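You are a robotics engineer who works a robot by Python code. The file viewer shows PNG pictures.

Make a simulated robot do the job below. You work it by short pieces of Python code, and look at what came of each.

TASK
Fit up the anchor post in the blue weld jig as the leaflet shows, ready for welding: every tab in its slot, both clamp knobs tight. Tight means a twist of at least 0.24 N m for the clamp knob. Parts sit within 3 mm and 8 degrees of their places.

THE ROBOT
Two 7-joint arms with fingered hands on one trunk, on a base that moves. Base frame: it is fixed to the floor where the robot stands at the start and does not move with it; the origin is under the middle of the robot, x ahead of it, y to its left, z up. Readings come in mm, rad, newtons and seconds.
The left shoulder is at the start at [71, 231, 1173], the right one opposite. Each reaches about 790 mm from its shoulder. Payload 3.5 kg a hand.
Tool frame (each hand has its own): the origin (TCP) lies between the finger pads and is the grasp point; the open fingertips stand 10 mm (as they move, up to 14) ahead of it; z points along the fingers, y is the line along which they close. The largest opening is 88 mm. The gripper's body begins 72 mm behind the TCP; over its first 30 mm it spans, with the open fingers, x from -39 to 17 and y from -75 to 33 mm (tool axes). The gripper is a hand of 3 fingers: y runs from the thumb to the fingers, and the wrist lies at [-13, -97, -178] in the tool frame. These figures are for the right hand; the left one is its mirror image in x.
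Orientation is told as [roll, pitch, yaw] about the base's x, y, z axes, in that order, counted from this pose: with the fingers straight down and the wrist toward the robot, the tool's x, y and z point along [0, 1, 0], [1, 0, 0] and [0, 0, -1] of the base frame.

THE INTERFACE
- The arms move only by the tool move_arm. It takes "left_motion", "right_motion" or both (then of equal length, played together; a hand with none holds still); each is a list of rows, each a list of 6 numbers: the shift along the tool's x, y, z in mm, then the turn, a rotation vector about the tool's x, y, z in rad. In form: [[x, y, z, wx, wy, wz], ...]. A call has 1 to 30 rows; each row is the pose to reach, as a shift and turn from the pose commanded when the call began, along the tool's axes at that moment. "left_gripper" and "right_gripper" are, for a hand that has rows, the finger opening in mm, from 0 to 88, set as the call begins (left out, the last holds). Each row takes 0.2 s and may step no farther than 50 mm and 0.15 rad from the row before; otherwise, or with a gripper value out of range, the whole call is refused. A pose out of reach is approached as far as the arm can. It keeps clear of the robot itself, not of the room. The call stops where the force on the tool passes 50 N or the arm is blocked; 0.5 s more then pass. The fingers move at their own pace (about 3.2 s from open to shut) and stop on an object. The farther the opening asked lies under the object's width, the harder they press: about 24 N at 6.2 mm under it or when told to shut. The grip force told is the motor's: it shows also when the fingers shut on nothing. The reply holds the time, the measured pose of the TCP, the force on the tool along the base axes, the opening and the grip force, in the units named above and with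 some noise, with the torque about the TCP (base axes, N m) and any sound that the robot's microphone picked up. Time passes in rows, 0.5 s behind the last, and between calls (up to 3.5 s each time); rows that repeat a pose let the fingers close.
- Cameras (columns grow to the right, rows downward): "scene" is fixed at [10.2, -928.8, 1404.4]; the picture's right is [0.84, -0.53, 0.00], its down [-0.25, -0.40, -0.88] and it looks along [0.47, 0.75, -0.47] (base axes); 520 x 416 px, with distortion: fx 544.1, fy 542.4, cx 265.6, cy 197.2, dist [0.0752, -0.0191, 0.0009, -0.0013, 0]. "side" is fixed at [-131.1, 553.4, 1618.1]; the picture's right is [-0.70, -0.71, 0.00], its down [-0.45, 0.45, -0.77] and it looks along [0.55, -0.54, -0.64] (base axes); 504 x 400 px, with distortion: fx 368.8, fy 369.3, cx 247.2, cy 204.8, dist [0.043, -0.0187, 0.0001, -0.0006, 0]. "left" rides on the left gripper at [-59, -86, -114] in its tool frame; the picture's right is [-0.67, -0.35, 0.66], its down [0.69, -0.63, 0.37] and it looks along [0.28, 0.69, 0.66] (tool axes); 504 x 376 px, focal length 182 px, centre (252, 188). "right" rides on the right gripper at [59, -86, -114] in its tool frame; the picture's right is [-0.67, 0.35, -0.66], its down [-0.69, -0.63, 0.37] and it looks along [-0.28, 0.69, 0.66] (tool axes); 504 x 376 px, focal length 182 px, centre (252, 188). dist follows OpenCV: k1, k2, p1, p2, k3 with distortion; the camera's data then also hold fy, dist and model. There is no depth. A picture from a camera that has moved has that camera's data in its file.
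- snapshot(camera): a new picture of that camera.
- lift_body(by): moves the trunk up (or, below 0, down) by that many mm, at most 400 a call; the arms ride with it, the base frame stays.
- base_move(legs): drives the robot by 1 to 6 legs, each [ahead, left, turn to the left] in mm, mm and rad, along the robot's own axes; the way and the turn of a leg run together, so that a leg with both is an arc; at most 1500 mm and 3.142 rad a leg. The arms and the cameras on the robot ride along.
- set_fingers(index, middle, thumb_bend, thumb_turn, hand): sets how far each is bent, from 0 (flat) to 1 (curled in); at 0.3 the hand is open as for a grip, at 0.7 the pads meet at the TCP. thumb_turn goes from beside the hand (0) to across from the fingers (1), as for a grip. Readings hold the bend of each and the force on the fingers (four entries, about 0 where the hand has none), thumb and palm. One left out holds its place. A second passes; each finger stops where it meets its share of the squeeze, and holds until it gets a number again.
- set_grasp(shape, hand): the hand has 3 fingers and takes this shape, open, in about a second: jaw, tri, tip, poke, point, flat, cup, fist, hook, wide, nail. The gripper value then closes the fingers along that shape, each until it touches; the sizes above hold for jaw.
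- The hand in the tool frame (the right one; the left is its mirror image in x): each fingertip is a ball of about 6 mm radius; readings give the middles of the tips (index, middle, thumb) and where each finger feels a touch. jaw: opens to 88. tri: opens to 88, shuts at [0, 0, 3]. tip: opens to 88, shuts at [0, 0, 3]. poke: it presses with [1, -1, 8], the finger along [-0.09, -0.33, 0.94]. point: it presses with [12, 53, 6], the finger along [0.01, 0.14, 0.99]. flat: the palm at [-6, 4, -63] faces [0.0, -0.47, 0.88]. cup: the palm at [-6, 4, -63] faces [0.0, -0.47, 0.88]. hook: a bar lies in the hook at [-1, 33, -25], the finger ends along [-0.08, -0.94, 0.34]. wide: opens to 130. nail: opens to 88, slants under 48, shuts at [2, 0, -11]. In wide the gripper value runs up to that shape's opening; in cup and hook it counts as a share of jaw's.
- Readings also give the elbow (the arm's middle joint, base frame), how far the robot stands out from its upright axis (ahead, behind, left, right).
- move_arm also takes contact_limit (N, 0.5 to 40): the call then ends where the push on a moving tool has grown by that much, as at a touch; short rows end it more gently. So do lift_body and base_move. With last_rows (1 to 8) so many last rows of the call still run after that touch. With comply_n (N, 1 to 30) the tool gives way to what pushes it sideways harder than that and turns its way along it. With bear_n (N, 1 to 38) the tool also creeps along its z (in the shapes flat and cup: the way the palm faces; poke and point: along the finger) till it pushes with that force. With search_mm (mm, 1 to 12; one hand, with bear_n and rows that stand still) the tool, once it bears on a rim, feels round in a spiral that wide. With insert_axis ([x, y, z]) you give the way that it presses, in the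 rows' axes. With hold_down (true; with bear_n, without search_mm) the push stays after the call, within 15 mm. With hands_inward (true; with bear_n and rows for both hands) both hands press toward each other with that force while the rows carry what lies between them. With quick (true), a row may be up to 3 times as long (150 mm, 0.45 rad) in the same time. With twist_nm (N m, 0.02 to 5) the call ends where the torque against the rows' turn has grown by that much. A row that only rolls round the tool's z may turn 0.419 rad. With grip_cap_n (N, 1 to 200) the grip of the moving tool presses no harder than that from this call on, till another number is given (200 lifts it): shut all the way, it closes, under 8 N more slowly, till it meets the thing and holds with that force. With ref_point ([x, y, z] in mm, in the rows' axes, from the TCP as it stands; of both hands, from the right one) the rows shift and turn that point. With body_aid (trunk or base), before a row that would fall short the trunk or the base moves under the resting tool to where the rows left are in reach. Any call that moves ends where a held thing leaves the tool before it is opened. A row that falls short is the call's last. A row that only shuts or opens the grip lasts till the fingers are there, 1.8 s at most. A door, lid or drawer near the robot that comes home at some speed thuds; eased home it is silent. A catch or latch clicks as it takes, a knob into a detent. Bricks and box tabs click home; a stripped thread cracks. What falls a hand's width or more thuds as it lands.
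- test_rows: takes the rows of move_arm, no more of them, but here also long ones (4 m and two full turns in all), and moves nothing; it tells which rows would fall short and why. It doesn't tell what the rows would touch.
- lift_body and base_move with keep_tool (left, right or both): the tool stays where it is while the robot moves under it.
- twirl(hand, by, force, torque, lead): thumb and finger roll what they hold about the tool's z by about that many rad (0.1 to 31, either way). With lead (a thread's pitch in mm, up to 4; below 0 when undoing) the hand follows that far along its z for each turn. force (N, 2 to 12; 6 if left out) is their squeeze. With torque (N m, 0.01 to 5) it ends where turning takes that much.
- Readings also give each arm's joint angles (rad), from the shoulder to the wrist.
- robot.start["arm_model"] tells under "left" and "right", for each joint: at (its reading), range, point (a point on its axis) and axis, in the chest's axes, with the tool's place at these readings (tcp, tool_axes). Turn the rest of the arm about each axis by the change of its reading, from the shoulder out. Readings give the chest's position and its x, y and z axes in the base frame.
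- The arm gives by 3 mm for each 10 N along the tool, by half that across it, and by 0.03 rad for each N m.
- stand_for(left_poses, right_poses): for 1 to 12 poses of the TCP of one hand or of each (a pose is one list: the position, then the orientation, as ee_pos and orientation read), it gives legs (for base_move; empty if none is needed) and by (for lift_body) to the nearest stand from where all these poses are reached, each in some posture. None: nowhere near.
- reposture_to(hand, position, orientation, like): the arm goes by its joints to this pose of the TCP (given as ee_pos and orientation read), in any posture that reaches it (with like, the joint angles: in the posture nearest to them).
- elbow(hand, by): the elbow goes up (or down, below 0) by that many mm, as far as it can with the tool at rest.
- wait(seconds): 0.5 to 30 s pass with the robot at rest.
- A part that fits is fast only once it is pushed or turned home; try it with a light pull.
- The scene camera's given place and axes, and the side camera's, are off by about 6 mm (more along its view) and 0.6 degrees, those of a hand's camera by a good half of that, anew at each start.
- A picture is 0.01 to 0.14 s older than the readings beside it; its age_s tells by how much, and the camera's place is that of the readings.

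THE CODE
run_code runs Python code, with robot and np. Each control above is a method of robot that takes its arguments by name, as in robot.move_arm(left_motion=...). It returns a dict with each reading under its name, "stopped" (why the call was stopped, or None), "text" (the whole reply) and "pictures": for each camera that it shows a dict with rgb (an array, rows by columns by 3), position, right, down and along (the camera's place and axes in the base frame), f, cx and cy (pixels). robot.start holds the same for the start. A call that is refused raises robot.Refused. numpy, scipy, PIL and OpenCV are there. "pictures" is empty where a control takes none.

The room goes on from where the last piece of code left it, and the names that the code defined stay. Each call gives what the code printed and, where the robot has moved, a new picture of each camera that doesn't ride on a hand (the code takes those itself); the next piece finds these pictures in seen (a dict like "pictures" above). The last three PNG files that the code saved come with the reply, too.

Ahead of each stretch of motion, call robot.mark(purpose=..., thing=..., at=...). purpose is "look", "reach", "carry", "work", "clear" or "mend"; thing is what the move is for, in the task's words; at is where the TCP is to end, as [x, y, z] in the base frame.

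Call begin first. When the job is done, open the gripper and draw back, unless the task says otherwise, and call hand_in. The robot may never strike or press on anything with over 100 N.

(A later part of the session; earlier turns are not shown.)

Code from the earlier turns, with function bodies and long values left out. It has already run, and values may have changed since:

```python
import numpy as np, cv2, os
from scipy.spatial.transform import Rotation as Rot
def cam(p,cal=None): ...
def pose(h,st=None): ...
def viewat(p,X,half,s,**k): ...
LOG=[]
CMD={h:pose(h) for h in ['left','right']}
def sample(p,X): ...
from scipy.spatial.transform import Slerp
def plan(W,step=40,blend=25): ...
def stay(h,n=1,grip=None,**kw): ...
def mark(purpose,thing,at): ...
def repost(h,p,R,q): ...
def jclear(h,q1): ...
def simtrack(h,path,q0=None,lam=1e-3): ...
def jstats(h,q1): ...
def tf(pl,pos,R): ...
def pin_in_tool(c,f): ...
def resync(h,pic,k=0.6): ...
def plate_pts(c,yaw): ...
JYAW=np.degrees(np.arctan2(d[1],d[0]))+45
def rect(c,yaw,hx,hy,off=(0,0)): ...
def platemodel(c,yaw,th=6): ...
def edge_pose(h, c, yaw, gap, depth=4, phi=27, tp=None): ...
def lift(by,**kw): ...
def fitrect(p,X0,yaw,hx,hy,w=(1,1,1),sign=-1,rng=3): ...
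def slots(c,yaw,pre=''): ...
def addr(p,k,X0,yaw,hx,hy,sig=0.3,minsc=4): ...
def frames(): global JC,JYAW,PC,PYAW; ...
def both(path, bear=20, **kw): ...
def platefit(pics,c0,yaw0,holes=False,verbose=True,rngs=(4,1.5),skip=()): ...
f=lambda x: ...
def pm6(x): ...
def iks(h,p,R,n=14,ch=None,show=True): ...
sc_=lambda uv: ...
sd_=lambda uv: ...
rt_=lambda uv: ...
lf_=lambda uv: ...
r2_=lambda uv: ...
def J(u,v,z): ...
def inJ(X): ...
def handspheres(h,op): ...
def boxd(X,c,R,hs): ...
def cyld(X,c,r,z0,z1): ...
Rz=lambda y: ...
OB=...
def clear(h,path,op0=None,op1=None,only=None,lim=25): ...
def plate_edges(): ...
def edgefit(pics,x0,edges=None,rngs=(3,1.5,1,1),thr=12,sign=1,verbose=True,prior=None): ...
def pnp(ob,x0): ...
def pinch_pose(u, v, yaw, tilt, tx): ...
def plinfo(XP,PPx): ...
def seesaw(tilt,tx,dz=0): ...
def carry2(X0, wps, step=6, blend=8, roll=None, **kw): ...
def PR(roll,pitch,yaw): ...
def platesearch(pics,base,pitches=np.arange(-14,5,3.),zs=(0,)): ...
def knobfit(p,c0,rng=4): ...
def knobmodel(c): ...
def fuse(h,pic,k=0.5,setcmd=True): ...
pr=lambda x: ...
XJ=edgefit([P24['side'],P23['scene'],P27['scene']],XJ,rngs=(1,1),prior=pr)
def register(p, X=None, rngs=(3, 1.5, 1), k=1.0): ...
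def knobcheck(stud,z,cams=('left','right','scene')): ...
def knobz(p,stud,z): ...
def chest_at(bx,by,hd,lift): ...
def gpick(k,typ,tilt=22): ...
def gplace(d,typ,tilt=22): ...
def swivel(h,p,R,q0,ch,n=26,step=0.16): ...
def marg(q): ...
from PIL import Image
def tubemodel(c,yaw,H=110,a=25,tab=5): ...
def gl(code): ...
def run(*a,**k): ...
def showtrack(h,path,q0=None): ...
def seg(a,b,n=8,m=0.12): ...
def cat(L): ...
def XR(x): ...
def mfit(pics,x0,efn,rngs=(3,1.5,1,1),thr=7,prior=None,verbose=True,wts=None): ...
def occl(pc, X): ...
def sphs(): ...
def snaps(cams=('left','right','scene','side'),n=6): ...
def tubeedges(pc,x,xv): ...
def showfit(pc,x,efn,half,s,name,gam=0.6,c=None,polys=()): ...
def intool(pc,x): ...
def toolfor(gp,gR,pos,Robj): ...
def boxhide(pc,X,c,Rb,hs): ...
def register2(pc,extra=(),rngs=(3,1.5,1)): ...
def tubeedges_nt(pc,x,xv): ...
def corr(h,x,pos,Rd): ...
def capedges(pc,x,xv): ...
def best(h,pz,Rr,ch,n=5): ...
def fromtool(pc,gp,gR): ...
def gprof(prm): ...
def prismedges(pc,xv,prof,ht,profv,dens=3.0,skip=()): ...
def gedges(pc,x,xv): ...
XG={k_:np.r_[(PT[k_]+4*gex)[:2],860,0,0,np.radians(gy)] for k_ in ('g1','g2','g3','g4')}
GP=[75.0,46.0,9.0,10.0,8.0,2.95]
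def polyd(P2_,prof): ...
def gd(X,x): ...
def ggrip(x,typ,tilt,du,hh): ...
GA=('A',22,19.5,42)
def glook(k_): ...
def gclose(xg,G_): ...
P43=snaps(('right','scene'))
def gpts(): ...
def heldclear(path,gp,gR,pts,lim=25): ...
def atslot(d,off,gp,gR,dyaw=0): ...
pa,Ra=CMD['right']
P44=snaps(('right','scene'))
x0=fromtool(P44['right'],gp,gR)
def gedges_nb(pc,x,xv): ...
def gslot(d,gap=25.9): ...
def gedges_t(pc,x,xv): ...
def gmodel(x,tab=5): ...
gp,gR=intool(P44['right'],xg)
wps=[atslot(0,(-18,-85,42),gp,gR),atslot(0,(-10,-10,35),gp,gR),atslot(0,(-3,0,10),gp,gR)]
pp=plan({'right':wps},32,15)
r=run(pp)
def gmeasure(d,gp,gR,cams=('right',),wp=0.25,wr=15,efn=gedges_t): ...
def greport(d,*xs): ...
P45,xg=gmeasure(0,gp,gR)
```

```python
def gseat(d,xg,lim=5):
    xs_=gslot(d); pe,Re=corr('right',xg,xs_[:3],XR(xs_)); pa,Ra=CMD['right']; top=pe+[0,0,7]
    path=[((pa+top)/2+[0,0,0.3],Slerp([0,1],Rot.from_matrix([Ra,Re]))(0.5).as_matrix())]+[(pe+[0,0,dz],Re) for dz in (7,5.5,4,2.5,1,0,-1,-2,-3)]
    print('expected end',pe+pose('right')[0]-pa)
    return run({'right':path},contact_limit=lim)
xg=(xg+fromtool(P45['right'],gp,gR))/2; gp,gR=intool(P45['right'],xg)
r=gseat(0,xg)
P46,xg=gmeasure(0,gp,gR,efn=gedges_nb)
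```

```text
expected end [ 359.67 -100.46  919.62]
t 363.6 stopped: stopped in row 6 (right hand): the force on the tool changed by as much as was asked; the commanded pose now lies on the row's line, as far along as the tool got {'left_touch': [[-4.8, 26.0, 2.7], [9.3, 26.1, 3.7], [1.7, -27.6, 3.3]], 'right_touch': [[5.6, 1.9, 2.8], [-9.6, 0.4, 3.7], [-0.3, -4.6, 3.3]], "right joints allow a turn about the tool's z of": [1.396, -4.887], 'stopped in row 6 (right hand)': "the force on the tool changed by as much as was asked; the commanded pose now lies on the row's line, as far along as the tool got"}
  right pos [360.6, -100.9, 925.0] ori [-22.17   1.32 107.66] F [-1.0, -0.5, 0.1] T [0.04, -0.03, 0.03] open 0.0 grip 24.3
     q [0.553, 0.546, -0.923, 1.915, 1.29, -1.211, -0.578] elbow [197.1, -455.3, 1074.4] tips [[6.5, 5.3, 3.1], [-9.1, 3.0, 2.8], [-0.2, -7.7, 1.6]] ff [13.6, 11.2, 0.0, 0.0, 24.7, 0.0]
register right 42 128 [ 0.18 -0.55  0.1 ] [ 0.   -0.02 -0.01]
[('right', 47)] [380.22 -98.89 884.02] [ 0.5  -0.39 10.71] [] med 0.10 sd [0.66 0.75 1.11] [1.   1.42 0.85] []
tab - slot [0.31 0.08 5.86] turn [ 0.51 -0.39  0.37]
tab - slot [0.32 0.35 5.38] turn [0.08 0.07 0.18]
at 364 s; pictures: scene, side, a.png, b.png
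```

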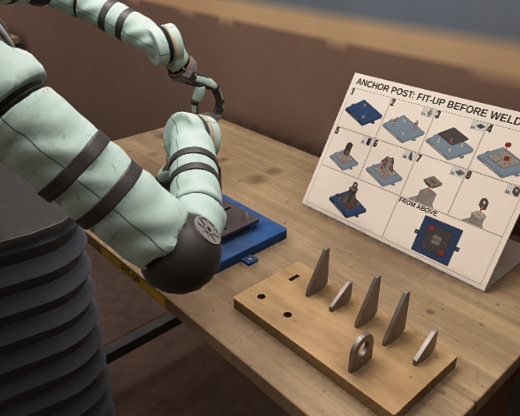

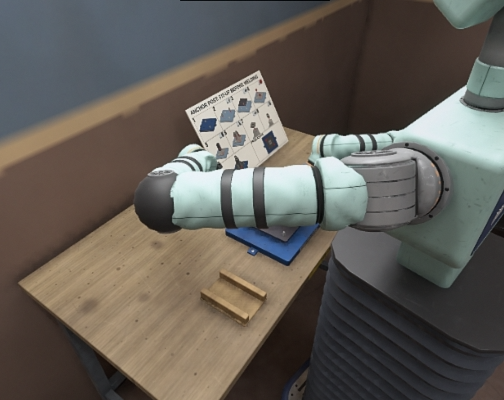

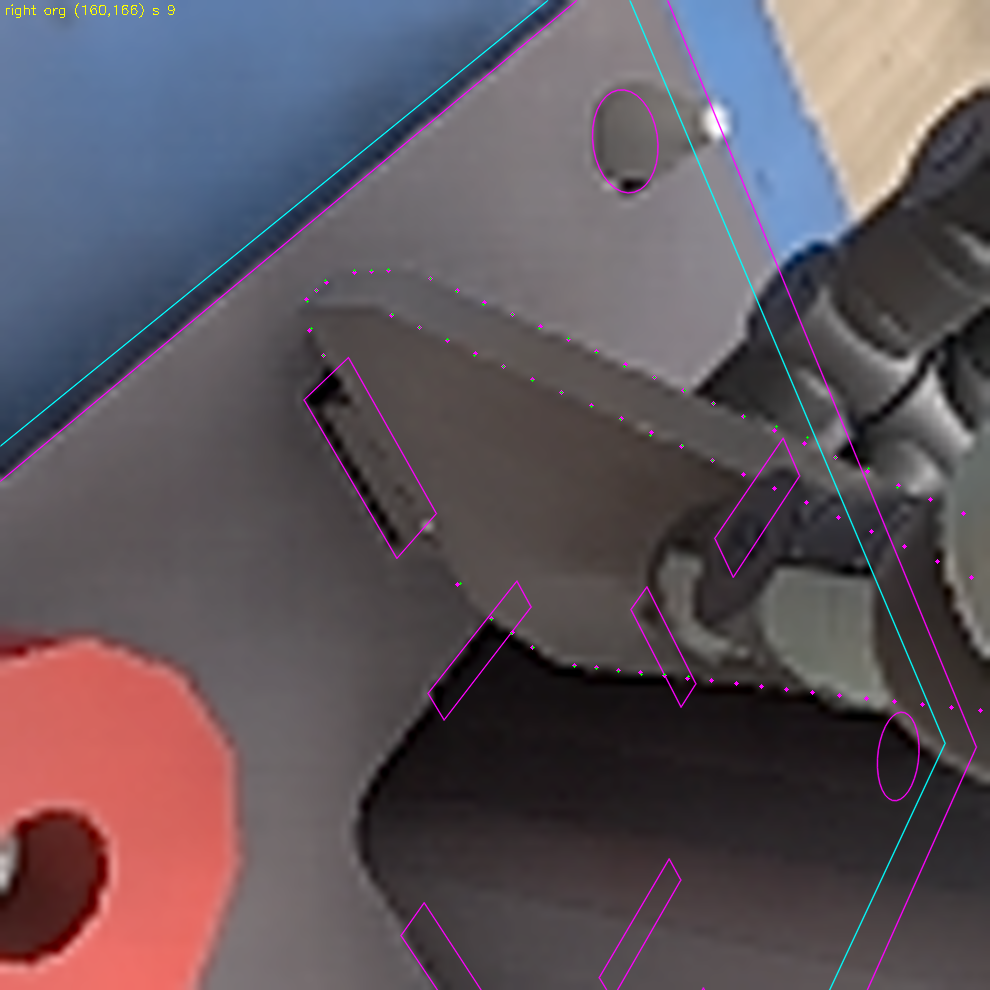

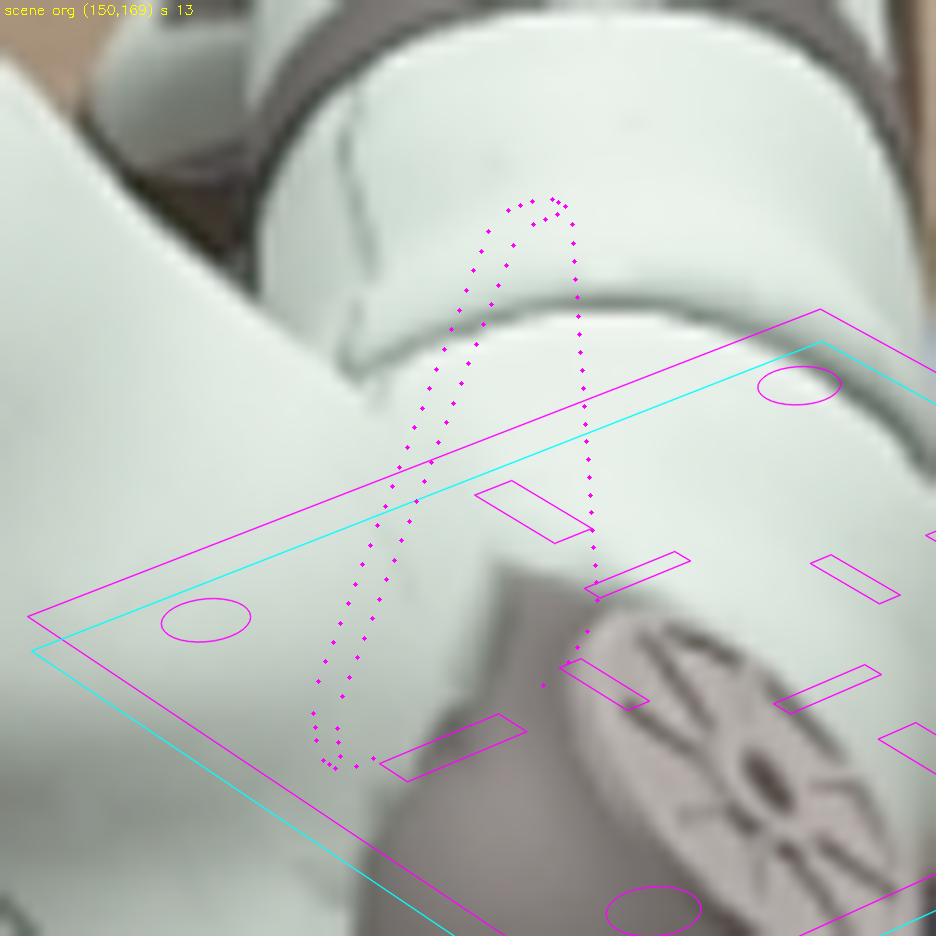

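```python
def slotview(pc,d,name,half=18,res=0.04,gam=0.6,z=0):
    xs_=gslot(d); g_=np.arange(-half,half,res); U,V=np.meshgrid(g_,-g_[abs(g_)<12])
    X=np.stack([U-25,V,0*U+z],-1)@XR(xs_).T+xs_[:3]
    im=np.clip(sample(pc,X),0,255); im=(np.clip(im/np.percentile(im,99),0,1)**gam*255).astype(np.uint8).copy()
    P_=lambda u,v:(int((u+half)/res),int((12-v)/res))
    cv2.rectangle(im,P_(-10.4,3.4),P_(10.4,-3.4),(255,0,255),1)
    for u in range(-16,17,2): cv2.line(im,P_(u,-11),P_(u,-10.5),(0,255,0)); cv2.putText(im,str(u),P_(u-0.3,-11.7),0,0.4,(0,255,0))
    for v in range(-10,11,2): cv2.line(im,P_(-17,v),P_(-16.5,v),(0,255,0)); cv2.putText(im,str(v),P_(-18,v),0,0.4,(0,255,0))
    Image.fromarray(im).save(name)
slotview(P46['right'],0,'a.png',gam=1.0)
def faceview(pc,x,name,sy=-3,res=0.06,gam=0.8):
    U,V=np.meshgrid(np.arange(-52,6,res),np.arange(22,-12,-res))
    X=np.stack([U,0*U+sy,V],-1)@XR(x).T+x[:3]
    im=np.clip(sample(pc,X),0,255); im=(np.clip(im/np.percentile(im,99),0,1)**gam*255).astype(np.uint8).copy()
    P_=lambda u,v:(int((u+52)/res),int((22-v)/res))
    for u in range(-50,5,5):
        for v in range(-10,21,5): cv2.drawMarker(im,P_(u,v),(0,255,0),0,5)
        cv2.putText(im,str(u),P_(u,-11.5),0,0.4,(0,255,0))
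    for v in range(-10,21,5): cv2.putText(im,str(v),P_(-52,v),0,0.4,(0,255,0))
    Image.fromarray(im).save(name)
faceview(P44['right'],fromtool(P44['right'],gp,gR),'b.png')
faceview(P46['right'],fromtool(P46['right'],gp,gR),'c.png')
```

```text
at 364 s; pictures: a.png, b.png, c.png
```

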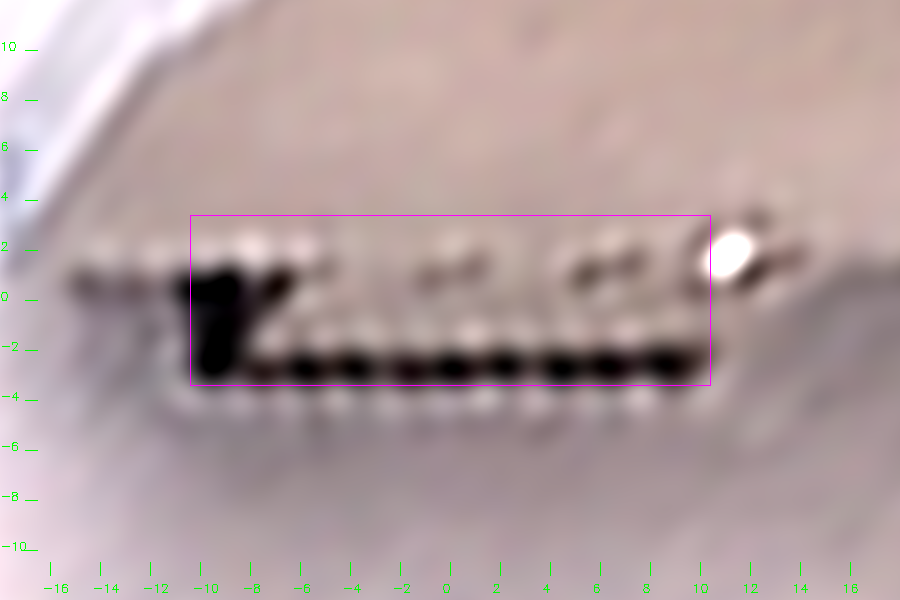

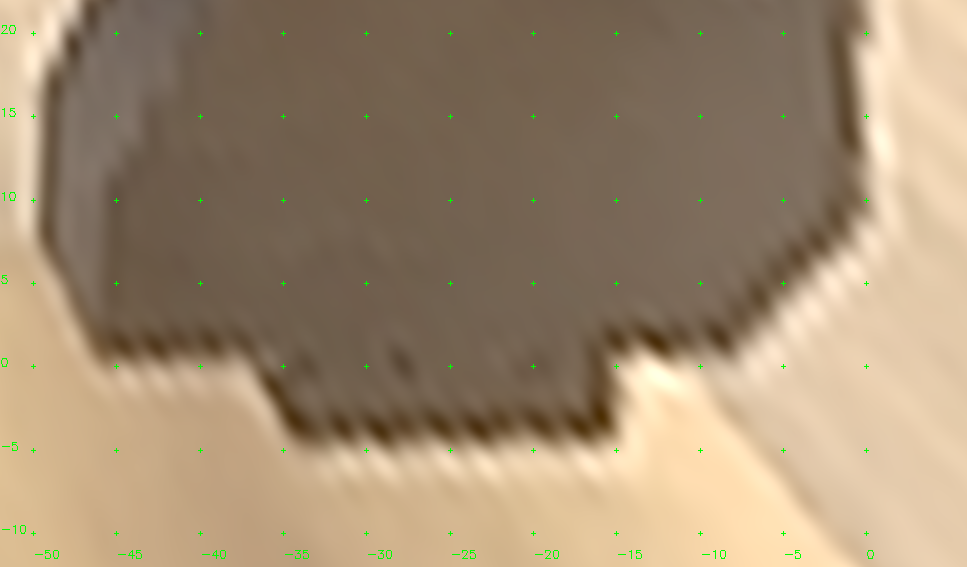

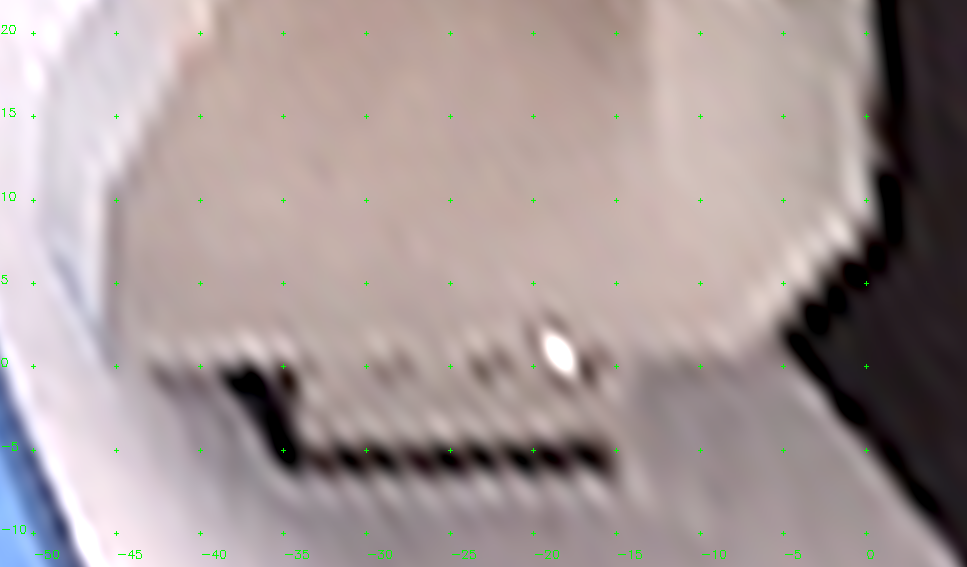

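```python
def gnudge(d,du,dv,h0=5,lim=5,dyaw=0):
    pa,Ra=CMD['right']; e=XR(gslot(d))@[du,dv,0]; Re=Rz(dyaw)@Ra
    path=[(pa+e*0.7+[0,0,0.6],Re),(pa+e+[0,0,0.6],Re)]+[(pa+e-[0,0,dz],Re) for dz in np.arange(0.3,h0+3.5,1.1)]
    print('expected end',pa+e-[0,0,h0])
    return run({'right':path},contact_limit=lim)
gp,gR=intool(P46['right'],xg)
r=gnudge(0,-1.1,-0.7)
P47,xg=gmeasure(0,gp,gR,efn=gedges_nb)
slotview(P47['right'],0,'b.png',gam=1.0)
```

```text
expected end [ 359.64 -101.79  920.  ]
t 366.2 stopped: stopped in row 10 (right hand): the force on the tool changed by as much as was asked; the commanded pose now lies on the row's line, as far along as the tool got {'left_touch': [[-4.6, 26.0, 2.7], [8.4, 25.7, 4.2], [0.6, -28.1, 3.4]], 'right_touch': [[4.8, 1.7, 3.2], [-9.2, -0.1, 3.1], [0.2, -5.0, 3.0]], "right joints allow a turn about the tool's z of": [1.396, -4.887], 'stopped in row 10 (right hand)': "the force on the tool changed by as much as was asked; the commanded pose now lies on the row's line, as far along as the tool got"}
  right pos [358.6, -100.8, 918.9] ori [-22.17   1.32 107.66] F [-0.2, -0.6, -0.5] T [0.03, -0.04, 0.01] open 0.0 grip 24.2
     q [0.545, 0.546, -0.929, 1.908, 1.281, -1.197, -0.592] elbow [195.6, -460.6, 1072.3] tips [[4.9, 4.4, 2.6], [-9.1, 3.0, 2.8], [-0.2, -7.7, 1.6]] ff [13.1, 11.0, 0.0, 0.0, 23.9, 0.0]
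register right 42 128 [ 0.79 -1.1   0.98] [ 0.03 -0.02 -0.  ]
[('right', 44)] [378.98 -99.99 879.26] [ 0.86 -0.09 10.04] [] med 0.09 sd [0.64 0.7  1.07] [1.   1.41 0.87] []
tab - slot [-1.11 -0.48  1.23] turn [ 0.86 -0.09 -0.3 ]
tab - slot [-1.04 -0.71  0.82] turn [ 0.55 -0.35  0.39]
at 366 s; pictures: scene, side, a.png, b.png
```

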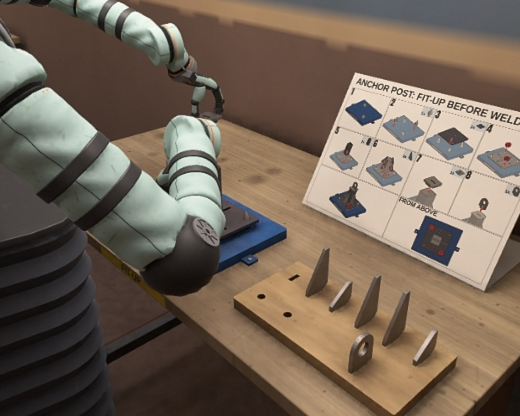

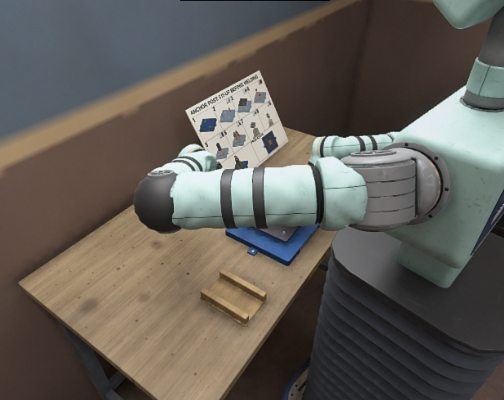

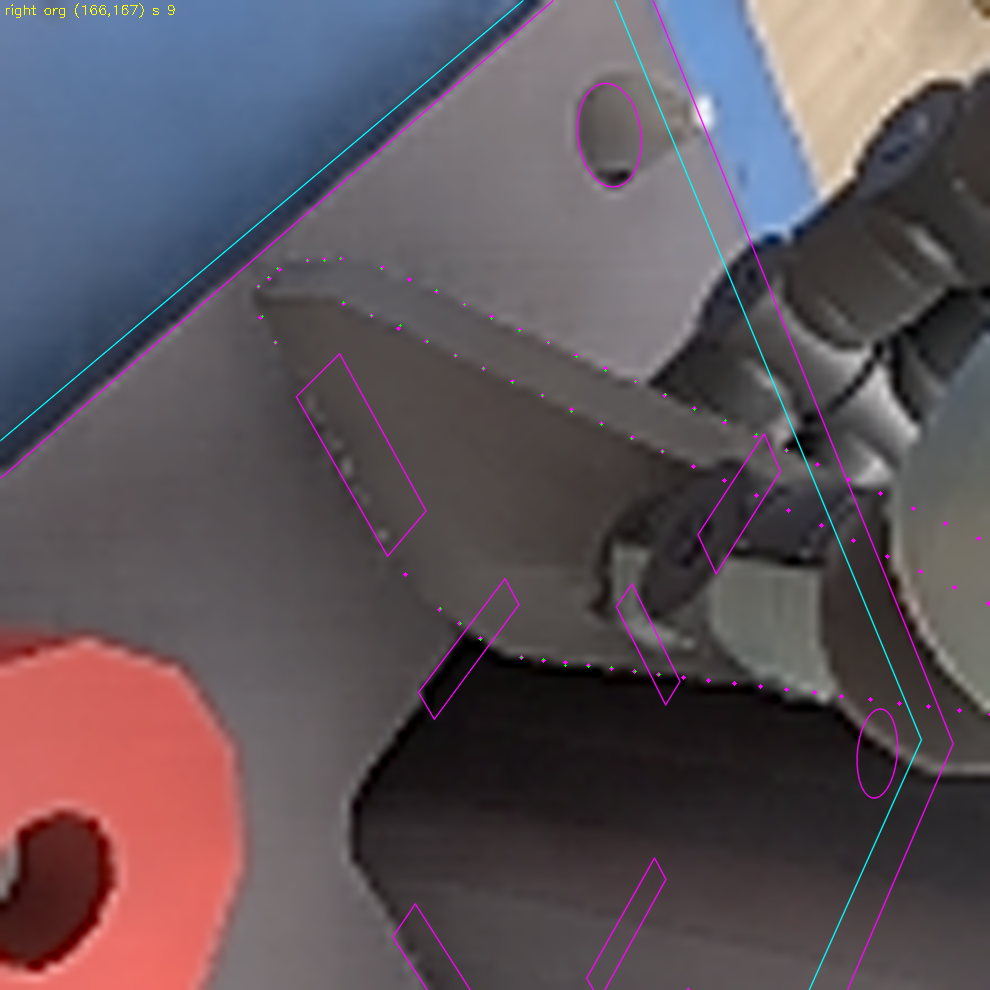

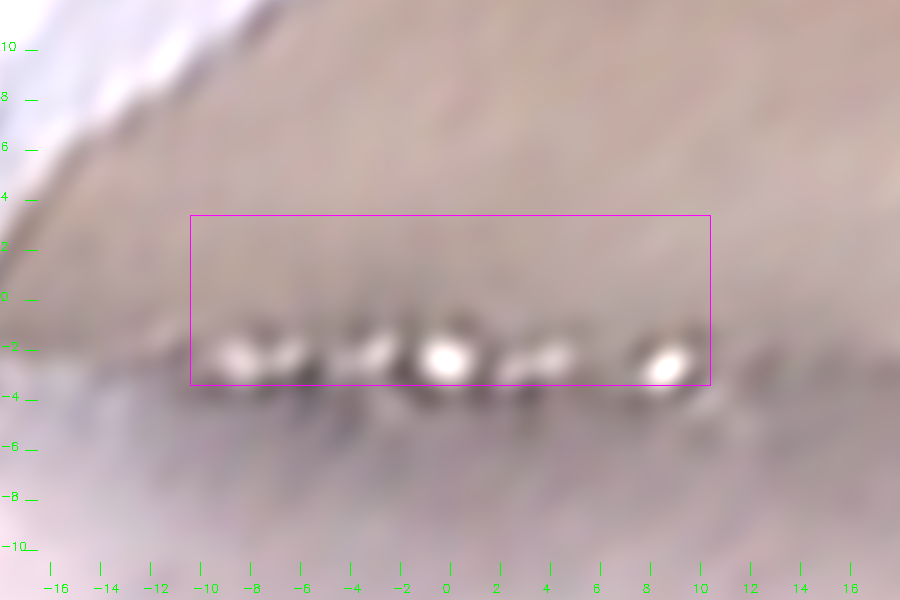

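```python
def planey(pc,x):
    gp_,gR_=intool(pc,x); n_=gR_[:,1]; return (n_@gp_-n_[2]*3)/n_[1]
print('mid plane y: fit',planey(P47['right'],xg),'seated',planey(P47['right'],gslot(0)))
OB['gn']=lambda X:gd(X,gslot(0))
pa,Ra=CMD['right']
pg,Rg=ggrip(XG['g2'],*GA); Rg=Rz(3)@Rg; pg=pg+Rg[:,1]*1.5
wps=[(pa-45*Ra[:,2],Ra),(pa-62*Ra[:,2]+[0,-25,0],Ra),(pg-78*Rg[:,2]+[-8,25,0],Rg),(pg-55*Rg[:,2],Rg),(pg-5*Rg[:,2],Rg)]
pp=plan({'right':wps},38,15)
clear('right',pp['right'],24,24,lim=30); run(pp,dry=True)
mark('clear','first tall gusset',wps[0][0])
r=stay('right',1,grip=24)
mark('reach','second tall gusset',pg)
r=run(pp)
P48,xg=glook('g2')
register2(P48['right'])
viewat(P48['right'],gslot(0)[:3]+[0,0,30],50,9,polys=gmodel(gslot(0),0),name='c.png',gam=0.7)
```

```text
mid plane y: fit -1.6893212485093947 seated -0.5854069033918994
right {'g2': (4.1, 13, [0.0, -16.0, 2.0]), 'tube': (13.0, 0, [-9.0, 16.0, 3.0]), 'sh1': (21.7, 13, [-0.0, -22.0, -11.0]), 'gn': (3.4, 0, [0.0, -16.0, 2.0])}
14 rows every row is in reach
right fingertips at the last pose, as now bent (base frame): [[459.0, -372.0, 903.0], [472.0, -371.0, 908.0], [466.0, -384.0, 906.0]]
t 367.6 stopped: None {'left_mean force': [0.08, 0.02, -1.81], 'left_touch': [[-5.0, 26.0, 3.1], [9.0, 25.6, 4.4], [0.1, -28.0, 2.8]], 'right_mean force': [0.01, 0.12, 0.47], "right joints allow a turn about the tool's z of": [1.396, -4.887]}
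  right pos [358.2, -100.5, 918.5] ori [-22.17   1.32 107.66] F [-0.4, 0.9, 0.7] T [0.01, 0.02, -0.01] open 22.5 grip 0.0
     q [0.543, 0.545, -0.929, 1.908, 1.279, -1.197, -0.593] elbow [191.9, -458.6, 1072.6] tips [[5.1, 18.0, 3.2], [-10.1, 18.0, 2.9], [-0.4, -19.3, 3.0]] ff [0.0, 0.0, 0.0, 0.0, 0.0, 0.0]
   err right [-0.4  0.3 -0.4] [0. 0. 0.]
t 371.3 stopped: None {'left_touch': [[-4.8, 25.6, 2.5], [9.1, 26.1, 3.9], [-0.1, -28.4, 1.8]], "right joints allow a turn about the tool's z of": [2.269, -4.363]}
  right pos [462.9, -377.0, 907.5] ori [-21.89   0.06 102.96] F [1.4, -0.3, -0.5] T [0.01, 0.0, -0.01] open 22.7 grip 0.1
     q [0.447, 0.927, -0.569, 1.454, 2.054, -1.271, -1.438] elbow [155.0, -561.0, 1132.0] tips [[5.1, 18.0, 3.2], [-10.1, 18.0, 2.9], [-0.4, -19.3, 3.0]] ff [0.0, 0.0, 0.0, 0.1, 0.1, 0.0]
   err right [-0.45 -1.62  1.16] [-1.42  1.69 -6.8 ]
[('right', 53)] [ 484.48 -372.2   859.59] [ 0.17  0.25 10.15] [] med 0.15 sd [0.46 0.63 0.91] [0.39 0.55 0.42] []
seen - known [-0.09  0.73 -0.11] [ 0.17  0.25 -0.2 ]
register right 50 128 [ 0.29 -0.44  0.09] [-0.02 -0.02  0.01]
at 371 s; pictures: scene, side, a.png, b.png, c.png
```

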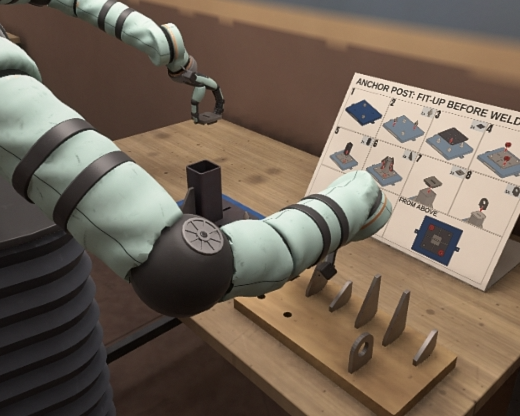

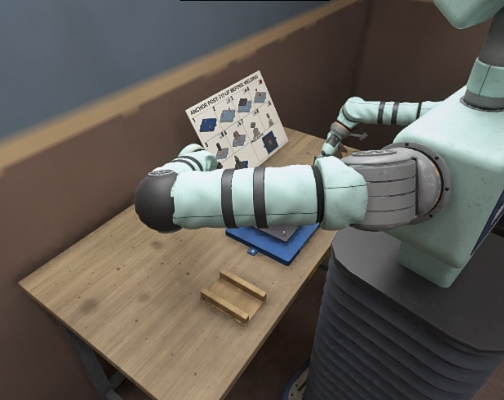

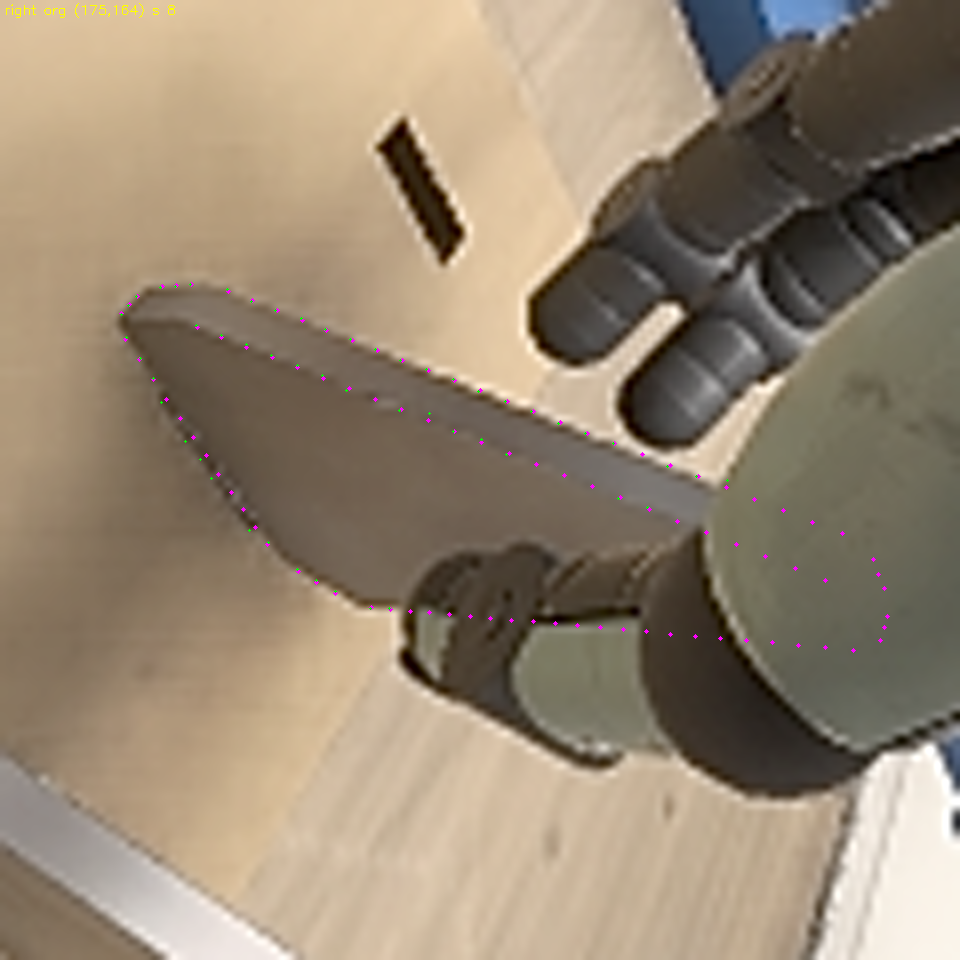

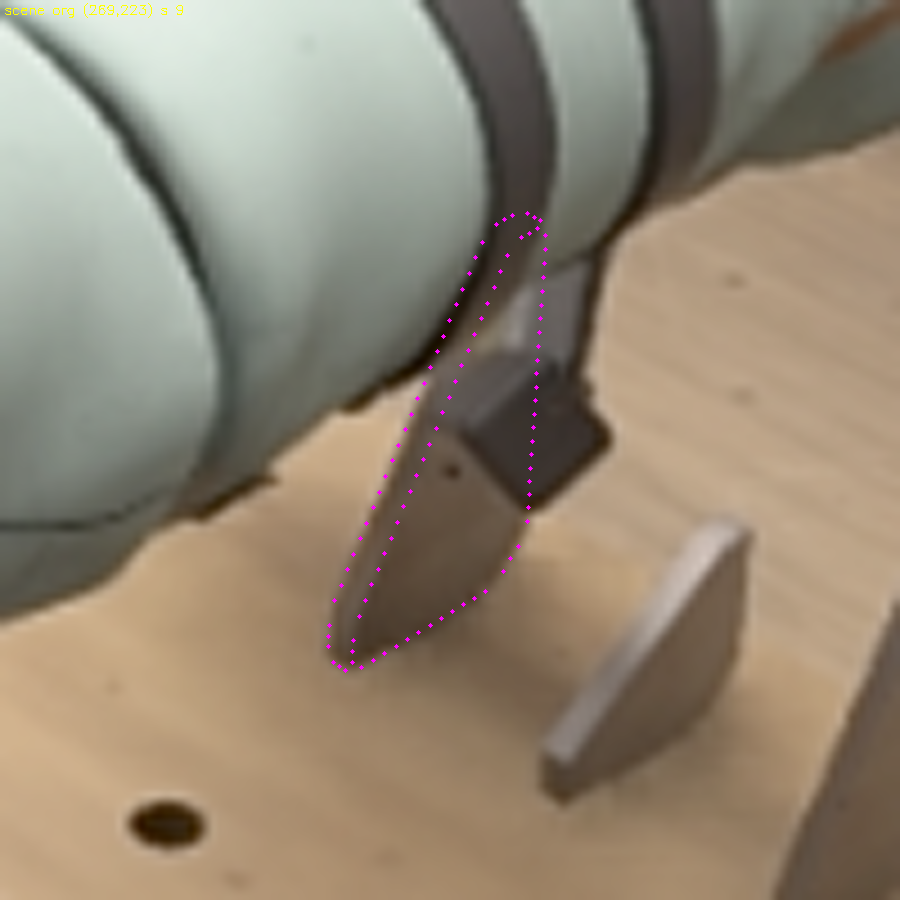

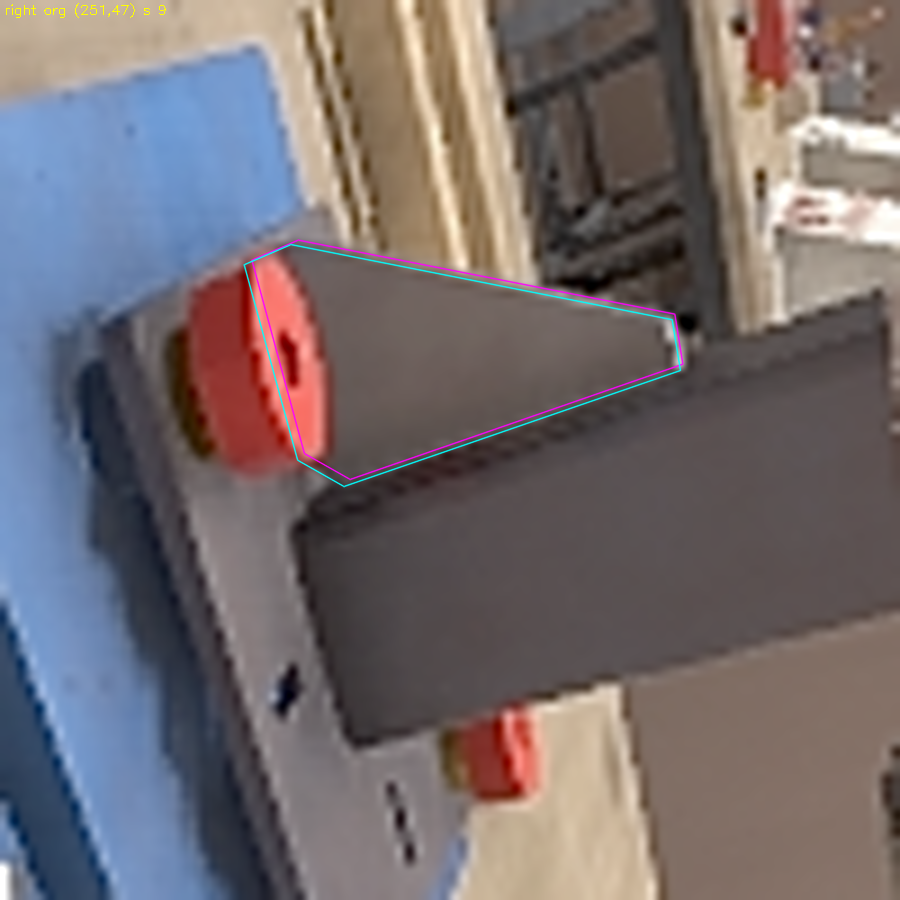

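```python
def gclose(xg,G_,yawoff=5):
    pg,Rg=ggrip(np.r_[xg[:3],0,0,np.radians(10.3)],*G_); pa,Ra=CMD['right']
    Rg=Rz(yawoff)@Rg; pg=pg+Rg[:,1]*1.0
    r=run({'right':[((pa+2*pg)/3,Rg)]+[(pg,Rg)]*4},{'right':0})
    print(r.get('right_touch'))
    D=snaps(('right','scene')); fuse('right',D['right'],setcmd=False)
    x_=mfit([D['right']],xg,gedges,rngs=(4,2,1.5,1),prior=lambda x:np.r_[(x[:3]-xg[:3])*0.4,(x[3:6]-xg[3:6])*10])
    gp,gR=intool(D['right'],x_); print('TCP in gusset',-gR.T@gp,np.degrees(Rot.from_matrix(ggrip(np.zeros(6),*G_)[1]@gR).as_rotvec()),'plane y',planey(D['right'],x_))
    showfit(D['right'],x_,gedges,60,8,'a.png',0.7)
    return D,x_,gp,gR
P49,xg,gp,gR=gclose(xg,GA)
OB.pop('g2',None)
pa,Ra=CMD['right']
e1=atslot(-90,(-16,3,50),gp,gR); e2=atslot(-90,(-3,0,10),gp,gR)
sl=Slerp([0,1],Rot.from_matrix([Ra,e1[1]]))
wps=[(pa+[0,0,45],Ra),(J(72,-60,1005),sl(0.55).as_matrix()),(J(50,62,1003),sl(0.92).as_matrix()),e1,e2]
pp=plan({'right':wps},36,20); pp['right']=[(pa+[0,0,3],Ra)]+pp['right']
clear('right',pp['right'],0,0,lim=40); heldclear(pp['right'][:-4],gp,gR,gpts(),40); run(pp,dry=True); qe=showtrack('right',pp['right'])
```

```text
t 372.8 stopped: None {'left_mean force': [0.06, 0.13, -1.59], 'left_touch': [[-5.7, 25.2, 3.5], [9.4, 26.2, 4.1], [0.4, -28.4, 2.8]], 'right_mean force': [0.23, -0.27, 0.46], 'right_touch': [[5.8, 3.0, 3.2], [-8.3, 3.3, 2.8], [0.5, -2.6, 3.2]], "right joints allow a turn about the tool's z of": [2.269, -4.363]}
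  right pos [466.3, -375.2, 902.4] ori [-21.89   0.   104.97] F [0.0, 0.0, 1.3] T [0.04, 0.01, 0.03] open 0.0 grip 23.7
     q [0.464, 0.904, -0.578, 1.412, 2.073, -1.302, -1.477] elbow [165.2, -553.7, 1130.9] tips [[6.1, 6.8, 4.0], [-8.0, 5.5, 2.8], [0.5, -5.7, 1.4]] ff [14.9, 8.9, 0.1, 0.0, 23.5, 0.1]
   err right [ 1.27 -0.48  0.81] [-0.51  1.9  -5.83]
[[5.8, 3.0, 3.2], [-8.3, 3.3, 2.8], [0.5, -2.6, 3.2]]
[('right', 55)] [ 484.25 -372.5   858.12] [-5.55  2.99 11.28] [] med 0.11 sd [0.82 0.83 1.13] [1.26 1.85 0.95] []
TCP in gusset [-21.07  -2.86  43.05] [-5.42  3.02 -3.56] plane y 2.542883485156023
right {'st2': (39.9, 20, [5.0, 13.0, -5.0]), 'tube': (9.4, 20, [-10.0, 4.0, 3.0]), 'sh1': (28.2, 0, [1.0, -14.0, -10.0])}
held {'table': (15.3, 0), 'tube': (16.9, 16)}
21 rows every row is in reach
right fingertips at the last pose, as now bent (base frame): [[399.0, -41.0, 925.0], [402.0, -53.0, 932.0], [388.0, -47.0, 928.0]]
[ 465. -375.  905.] [ 0.47  0.9  -0.58  1.4   2.08 -1.31 -1.48] [ 165. -552. 1130.]
[ 465. -375.  913.] [ 0.48  0.92 -0.57  1.42  2.09 -1.32 -1.46] [ 164. -555. 1134.]
[ 465. -373.  936.] [ 0.49  0.96 -0.57  1.48  2.11 -1.32 -1.4 ] [ 164. -562. 1145.]
[ 467. -353.  952.] [ 0.49  0.97 -0.58  1.59  2.02 -1.24 -1.25] [ 164. -565. 1149.]
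[ 470. -322.  960.] [ 0.51  0.96 -0.62  1.69  1.83 -1.12 -1.04] [ 168. -561. 1146.]
[ 472. -292.  967.] [ 0.53  0.93 -0.66  1.78  1.62 -1.05 -0.78] [ 175. -553. 1142.]
[ 475. -261.  975.] [ 0.56  0.87 -0.69  1.85  1.4  -1.05 -0.5 ] [ 185. -540. 1134.]
[ 478. -231.  982.] [ 0.58  0.79 -0.71  1.89  1.2  -1.12 -0.22] [ 197. -520. 1121.]
[ 480. -200.  990.] [ 0.61  0.68 -0.72  1.91  1.04 -1.24  0.03] [ 209. -493. 1107.]
[ 483. -170.  998.] [ 0.64  0.57 -0.74  1.91  0.91 -1.37  0.25] [ 221. -461. 1095.]
[ 484. -141. 1004.] [ 0.66  0.44 -0.76  1.88  0.8  -1.51  0.43] [ 230. -425. 1085.]
[ 477. -117. 1005.] [ 0.66  0.33 -0.78  1.87  0.7  -1.64  0.6 ] [ 230. -393. 1074.]
[ 468.  -95. 1004.] [ 0.66  0.22 -0.8   1.83  0.6  -1.77  0.74] [ 226. -359. 1065.]
[ 460.  -72. 1004.] [ 0.65  0.1  -0.82  1.77  0.51 -1.88  0.87] [ 220. -324. 1059.]
[ 452.  -50. 1003.] [ 0.65 -0.02 -0.83  1.69  0.41 -1.97  0.99] [ 212. -289. 1057.]
[ 441.  -30. 1001.] [ 0.64 -0.13 -0.84  1.6   0.33 -2.04  1.11] [ 202. -257. 1058.]
[418. -28. 987.] [ 0.57 -0.18 -0.88  1.6   0.25 -2.1   1.21] [ 181. -247. 1048.]
[397. -35. 965.] [ 0.49 -0.17 -0.93  1.61  0.19 -2.12  1.29] [ 161. -251. 1036.]
[394. -41. 945.] [ 0.47 -0.14 -0.96  1.59  0.17 -2.08  1.32] [ 158. -262. 1031.]
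[394. -45. 934.] [ 0.47 -0.12 -0.98  1.58  0.17 -2.05  1.33] [ 158. -267. 1029.]
[394. -46. 931.] [ 0.47 -0.11 -0.98  1.58  0.17 -2.04  1.33] [ 158. -269. 1029.]
at 373 s; pictures: scene, side, a.png
```

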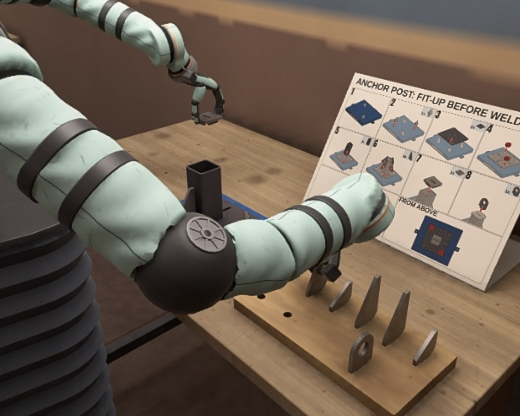

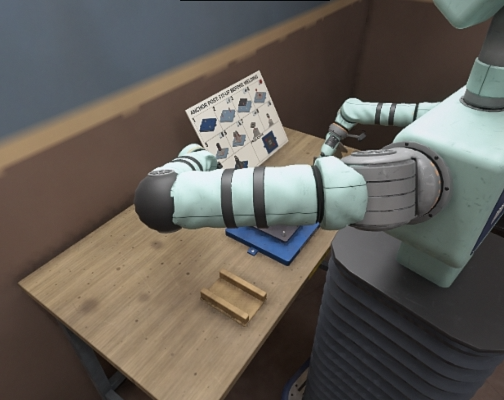

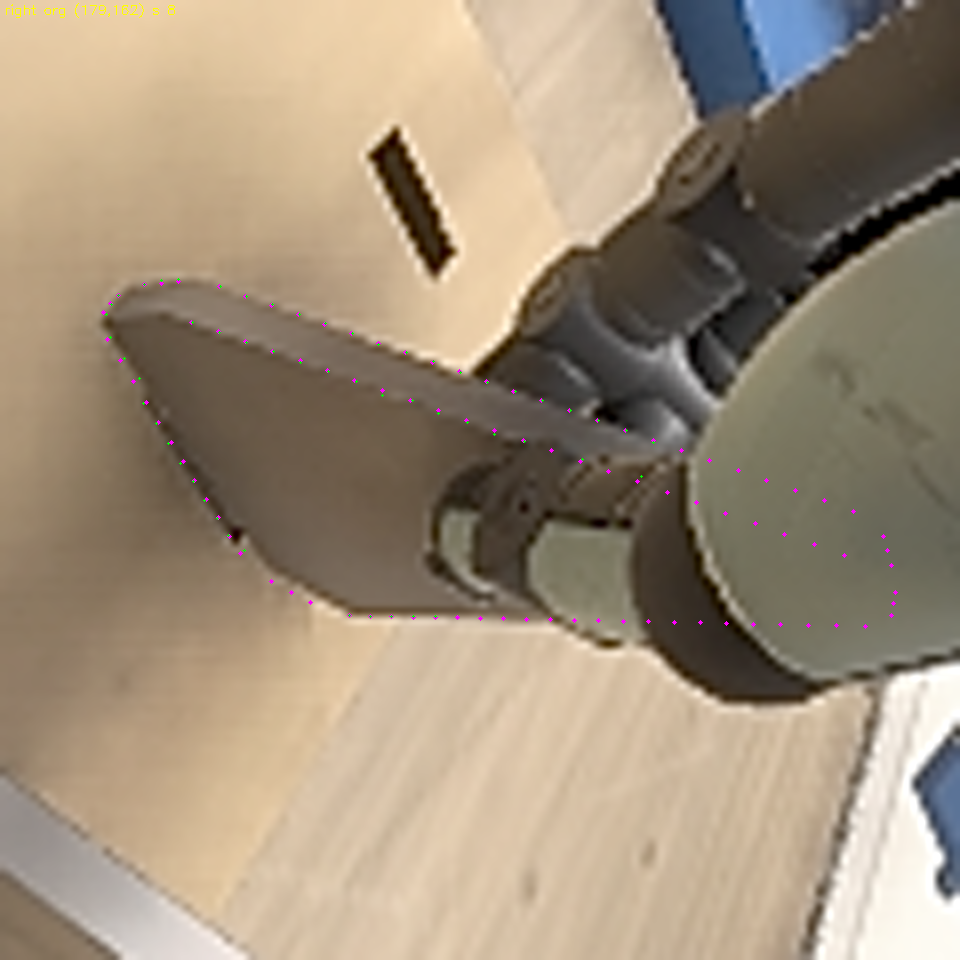

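```python
def touchy():
    v=[]
    for L_ in LOG[-2:]:
        t_=L_.get('right_touch')
        if t_ and all(x is not None for x in t_): v.append(((t_[0][1]*9+t_[1][1]*5)/14+t_[2][1])/2)
    return np.mean(v)
def gout(gp,gR,zmax=14,ws=0.5):
    pa,Ra=CMD['right']
    r=run({'right':[(pa+[0,0,dz],Ra) for dz in (3,10,21,31,36)]})
    print(r.get('right_touch'),touchy())
    D=snaps(('right','scene')); fuse('right',D['right'],setcmd=False)
    x0=fromtool(D['right'],gp,gR)
    x_=mfit([D['right']],x0,gedges_t,rngs=(4,3,2,1.5,1),prior=lambda x:np.r_[(x[:3]-x0[:3])*0.1,(x[3:6]-x0[3:6])*3,(planey(D['right'],x)-touchy())*0.7])
    print('plane y',planey(D['right'],x_))
    showfit(D['right'],x_,gedges_t,50,10,'a.png',0.7)
    viewat(D['scene'],x_[:3]+[-20,0,15],45,11,polys=gmodel(x_,5),name='b.png',gam=0.7)
    return D,x_
mark('carry','second tall gusset',e2[0]-[0,0,10])
P50,xg=gout(gp,gR)
```

```text
t 374.3 stopped: None {'left_touch': [[-4.9, 25.9, 3.1], [9.3, 26.1, 3.9], [-0.8, -27.4, 2.8]], 'right_touch': [[5.9, 4.2, 5.1], [-9.1, 3.0, 3.3], [0.0, -2.7, 3.3]], "right joints allow a turn about the tool's z of": [2.618, -4.189]}
  right pos [464.3, -374.3, 938.0] ori [-21.77   0.   105.42] F [-0.9, -0.2, -1.6] T [0.02, 0.03, -0.01] open 0.0 grip 23.8
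     q [0.487, 0.97, -0.567, 1.499, 2.112, -1.333, -1.391] elbow [163.5, -565.6, 1149.7] tips [[5.4, 6.2, 4.1], [-9.2, 6.9, 3.7], [-0.6, -6.5, 2.3]] ff [15.7, 7.9, 0.1, 0.0, 23.6, 0.1]
   err right [-0.73  0.42  0.41] [-1.05  3.83  2.17]
[[5.9, 4.2, 5.1], [-9.1, 3.0, 3.3], [0.0, -2.7, 3.3]] 0.3946428571428572
[('right', 54)] [ 484.01 -372.53  897.09] [-3.4  -0.67 10.91] [] med 0.10 sd [0.93 0.85 0.97] [1.2  2.04 1.2 ] []
plane y 0.5988999872262342
at 374 s; pictures: scene, side, a.png, b.png
```

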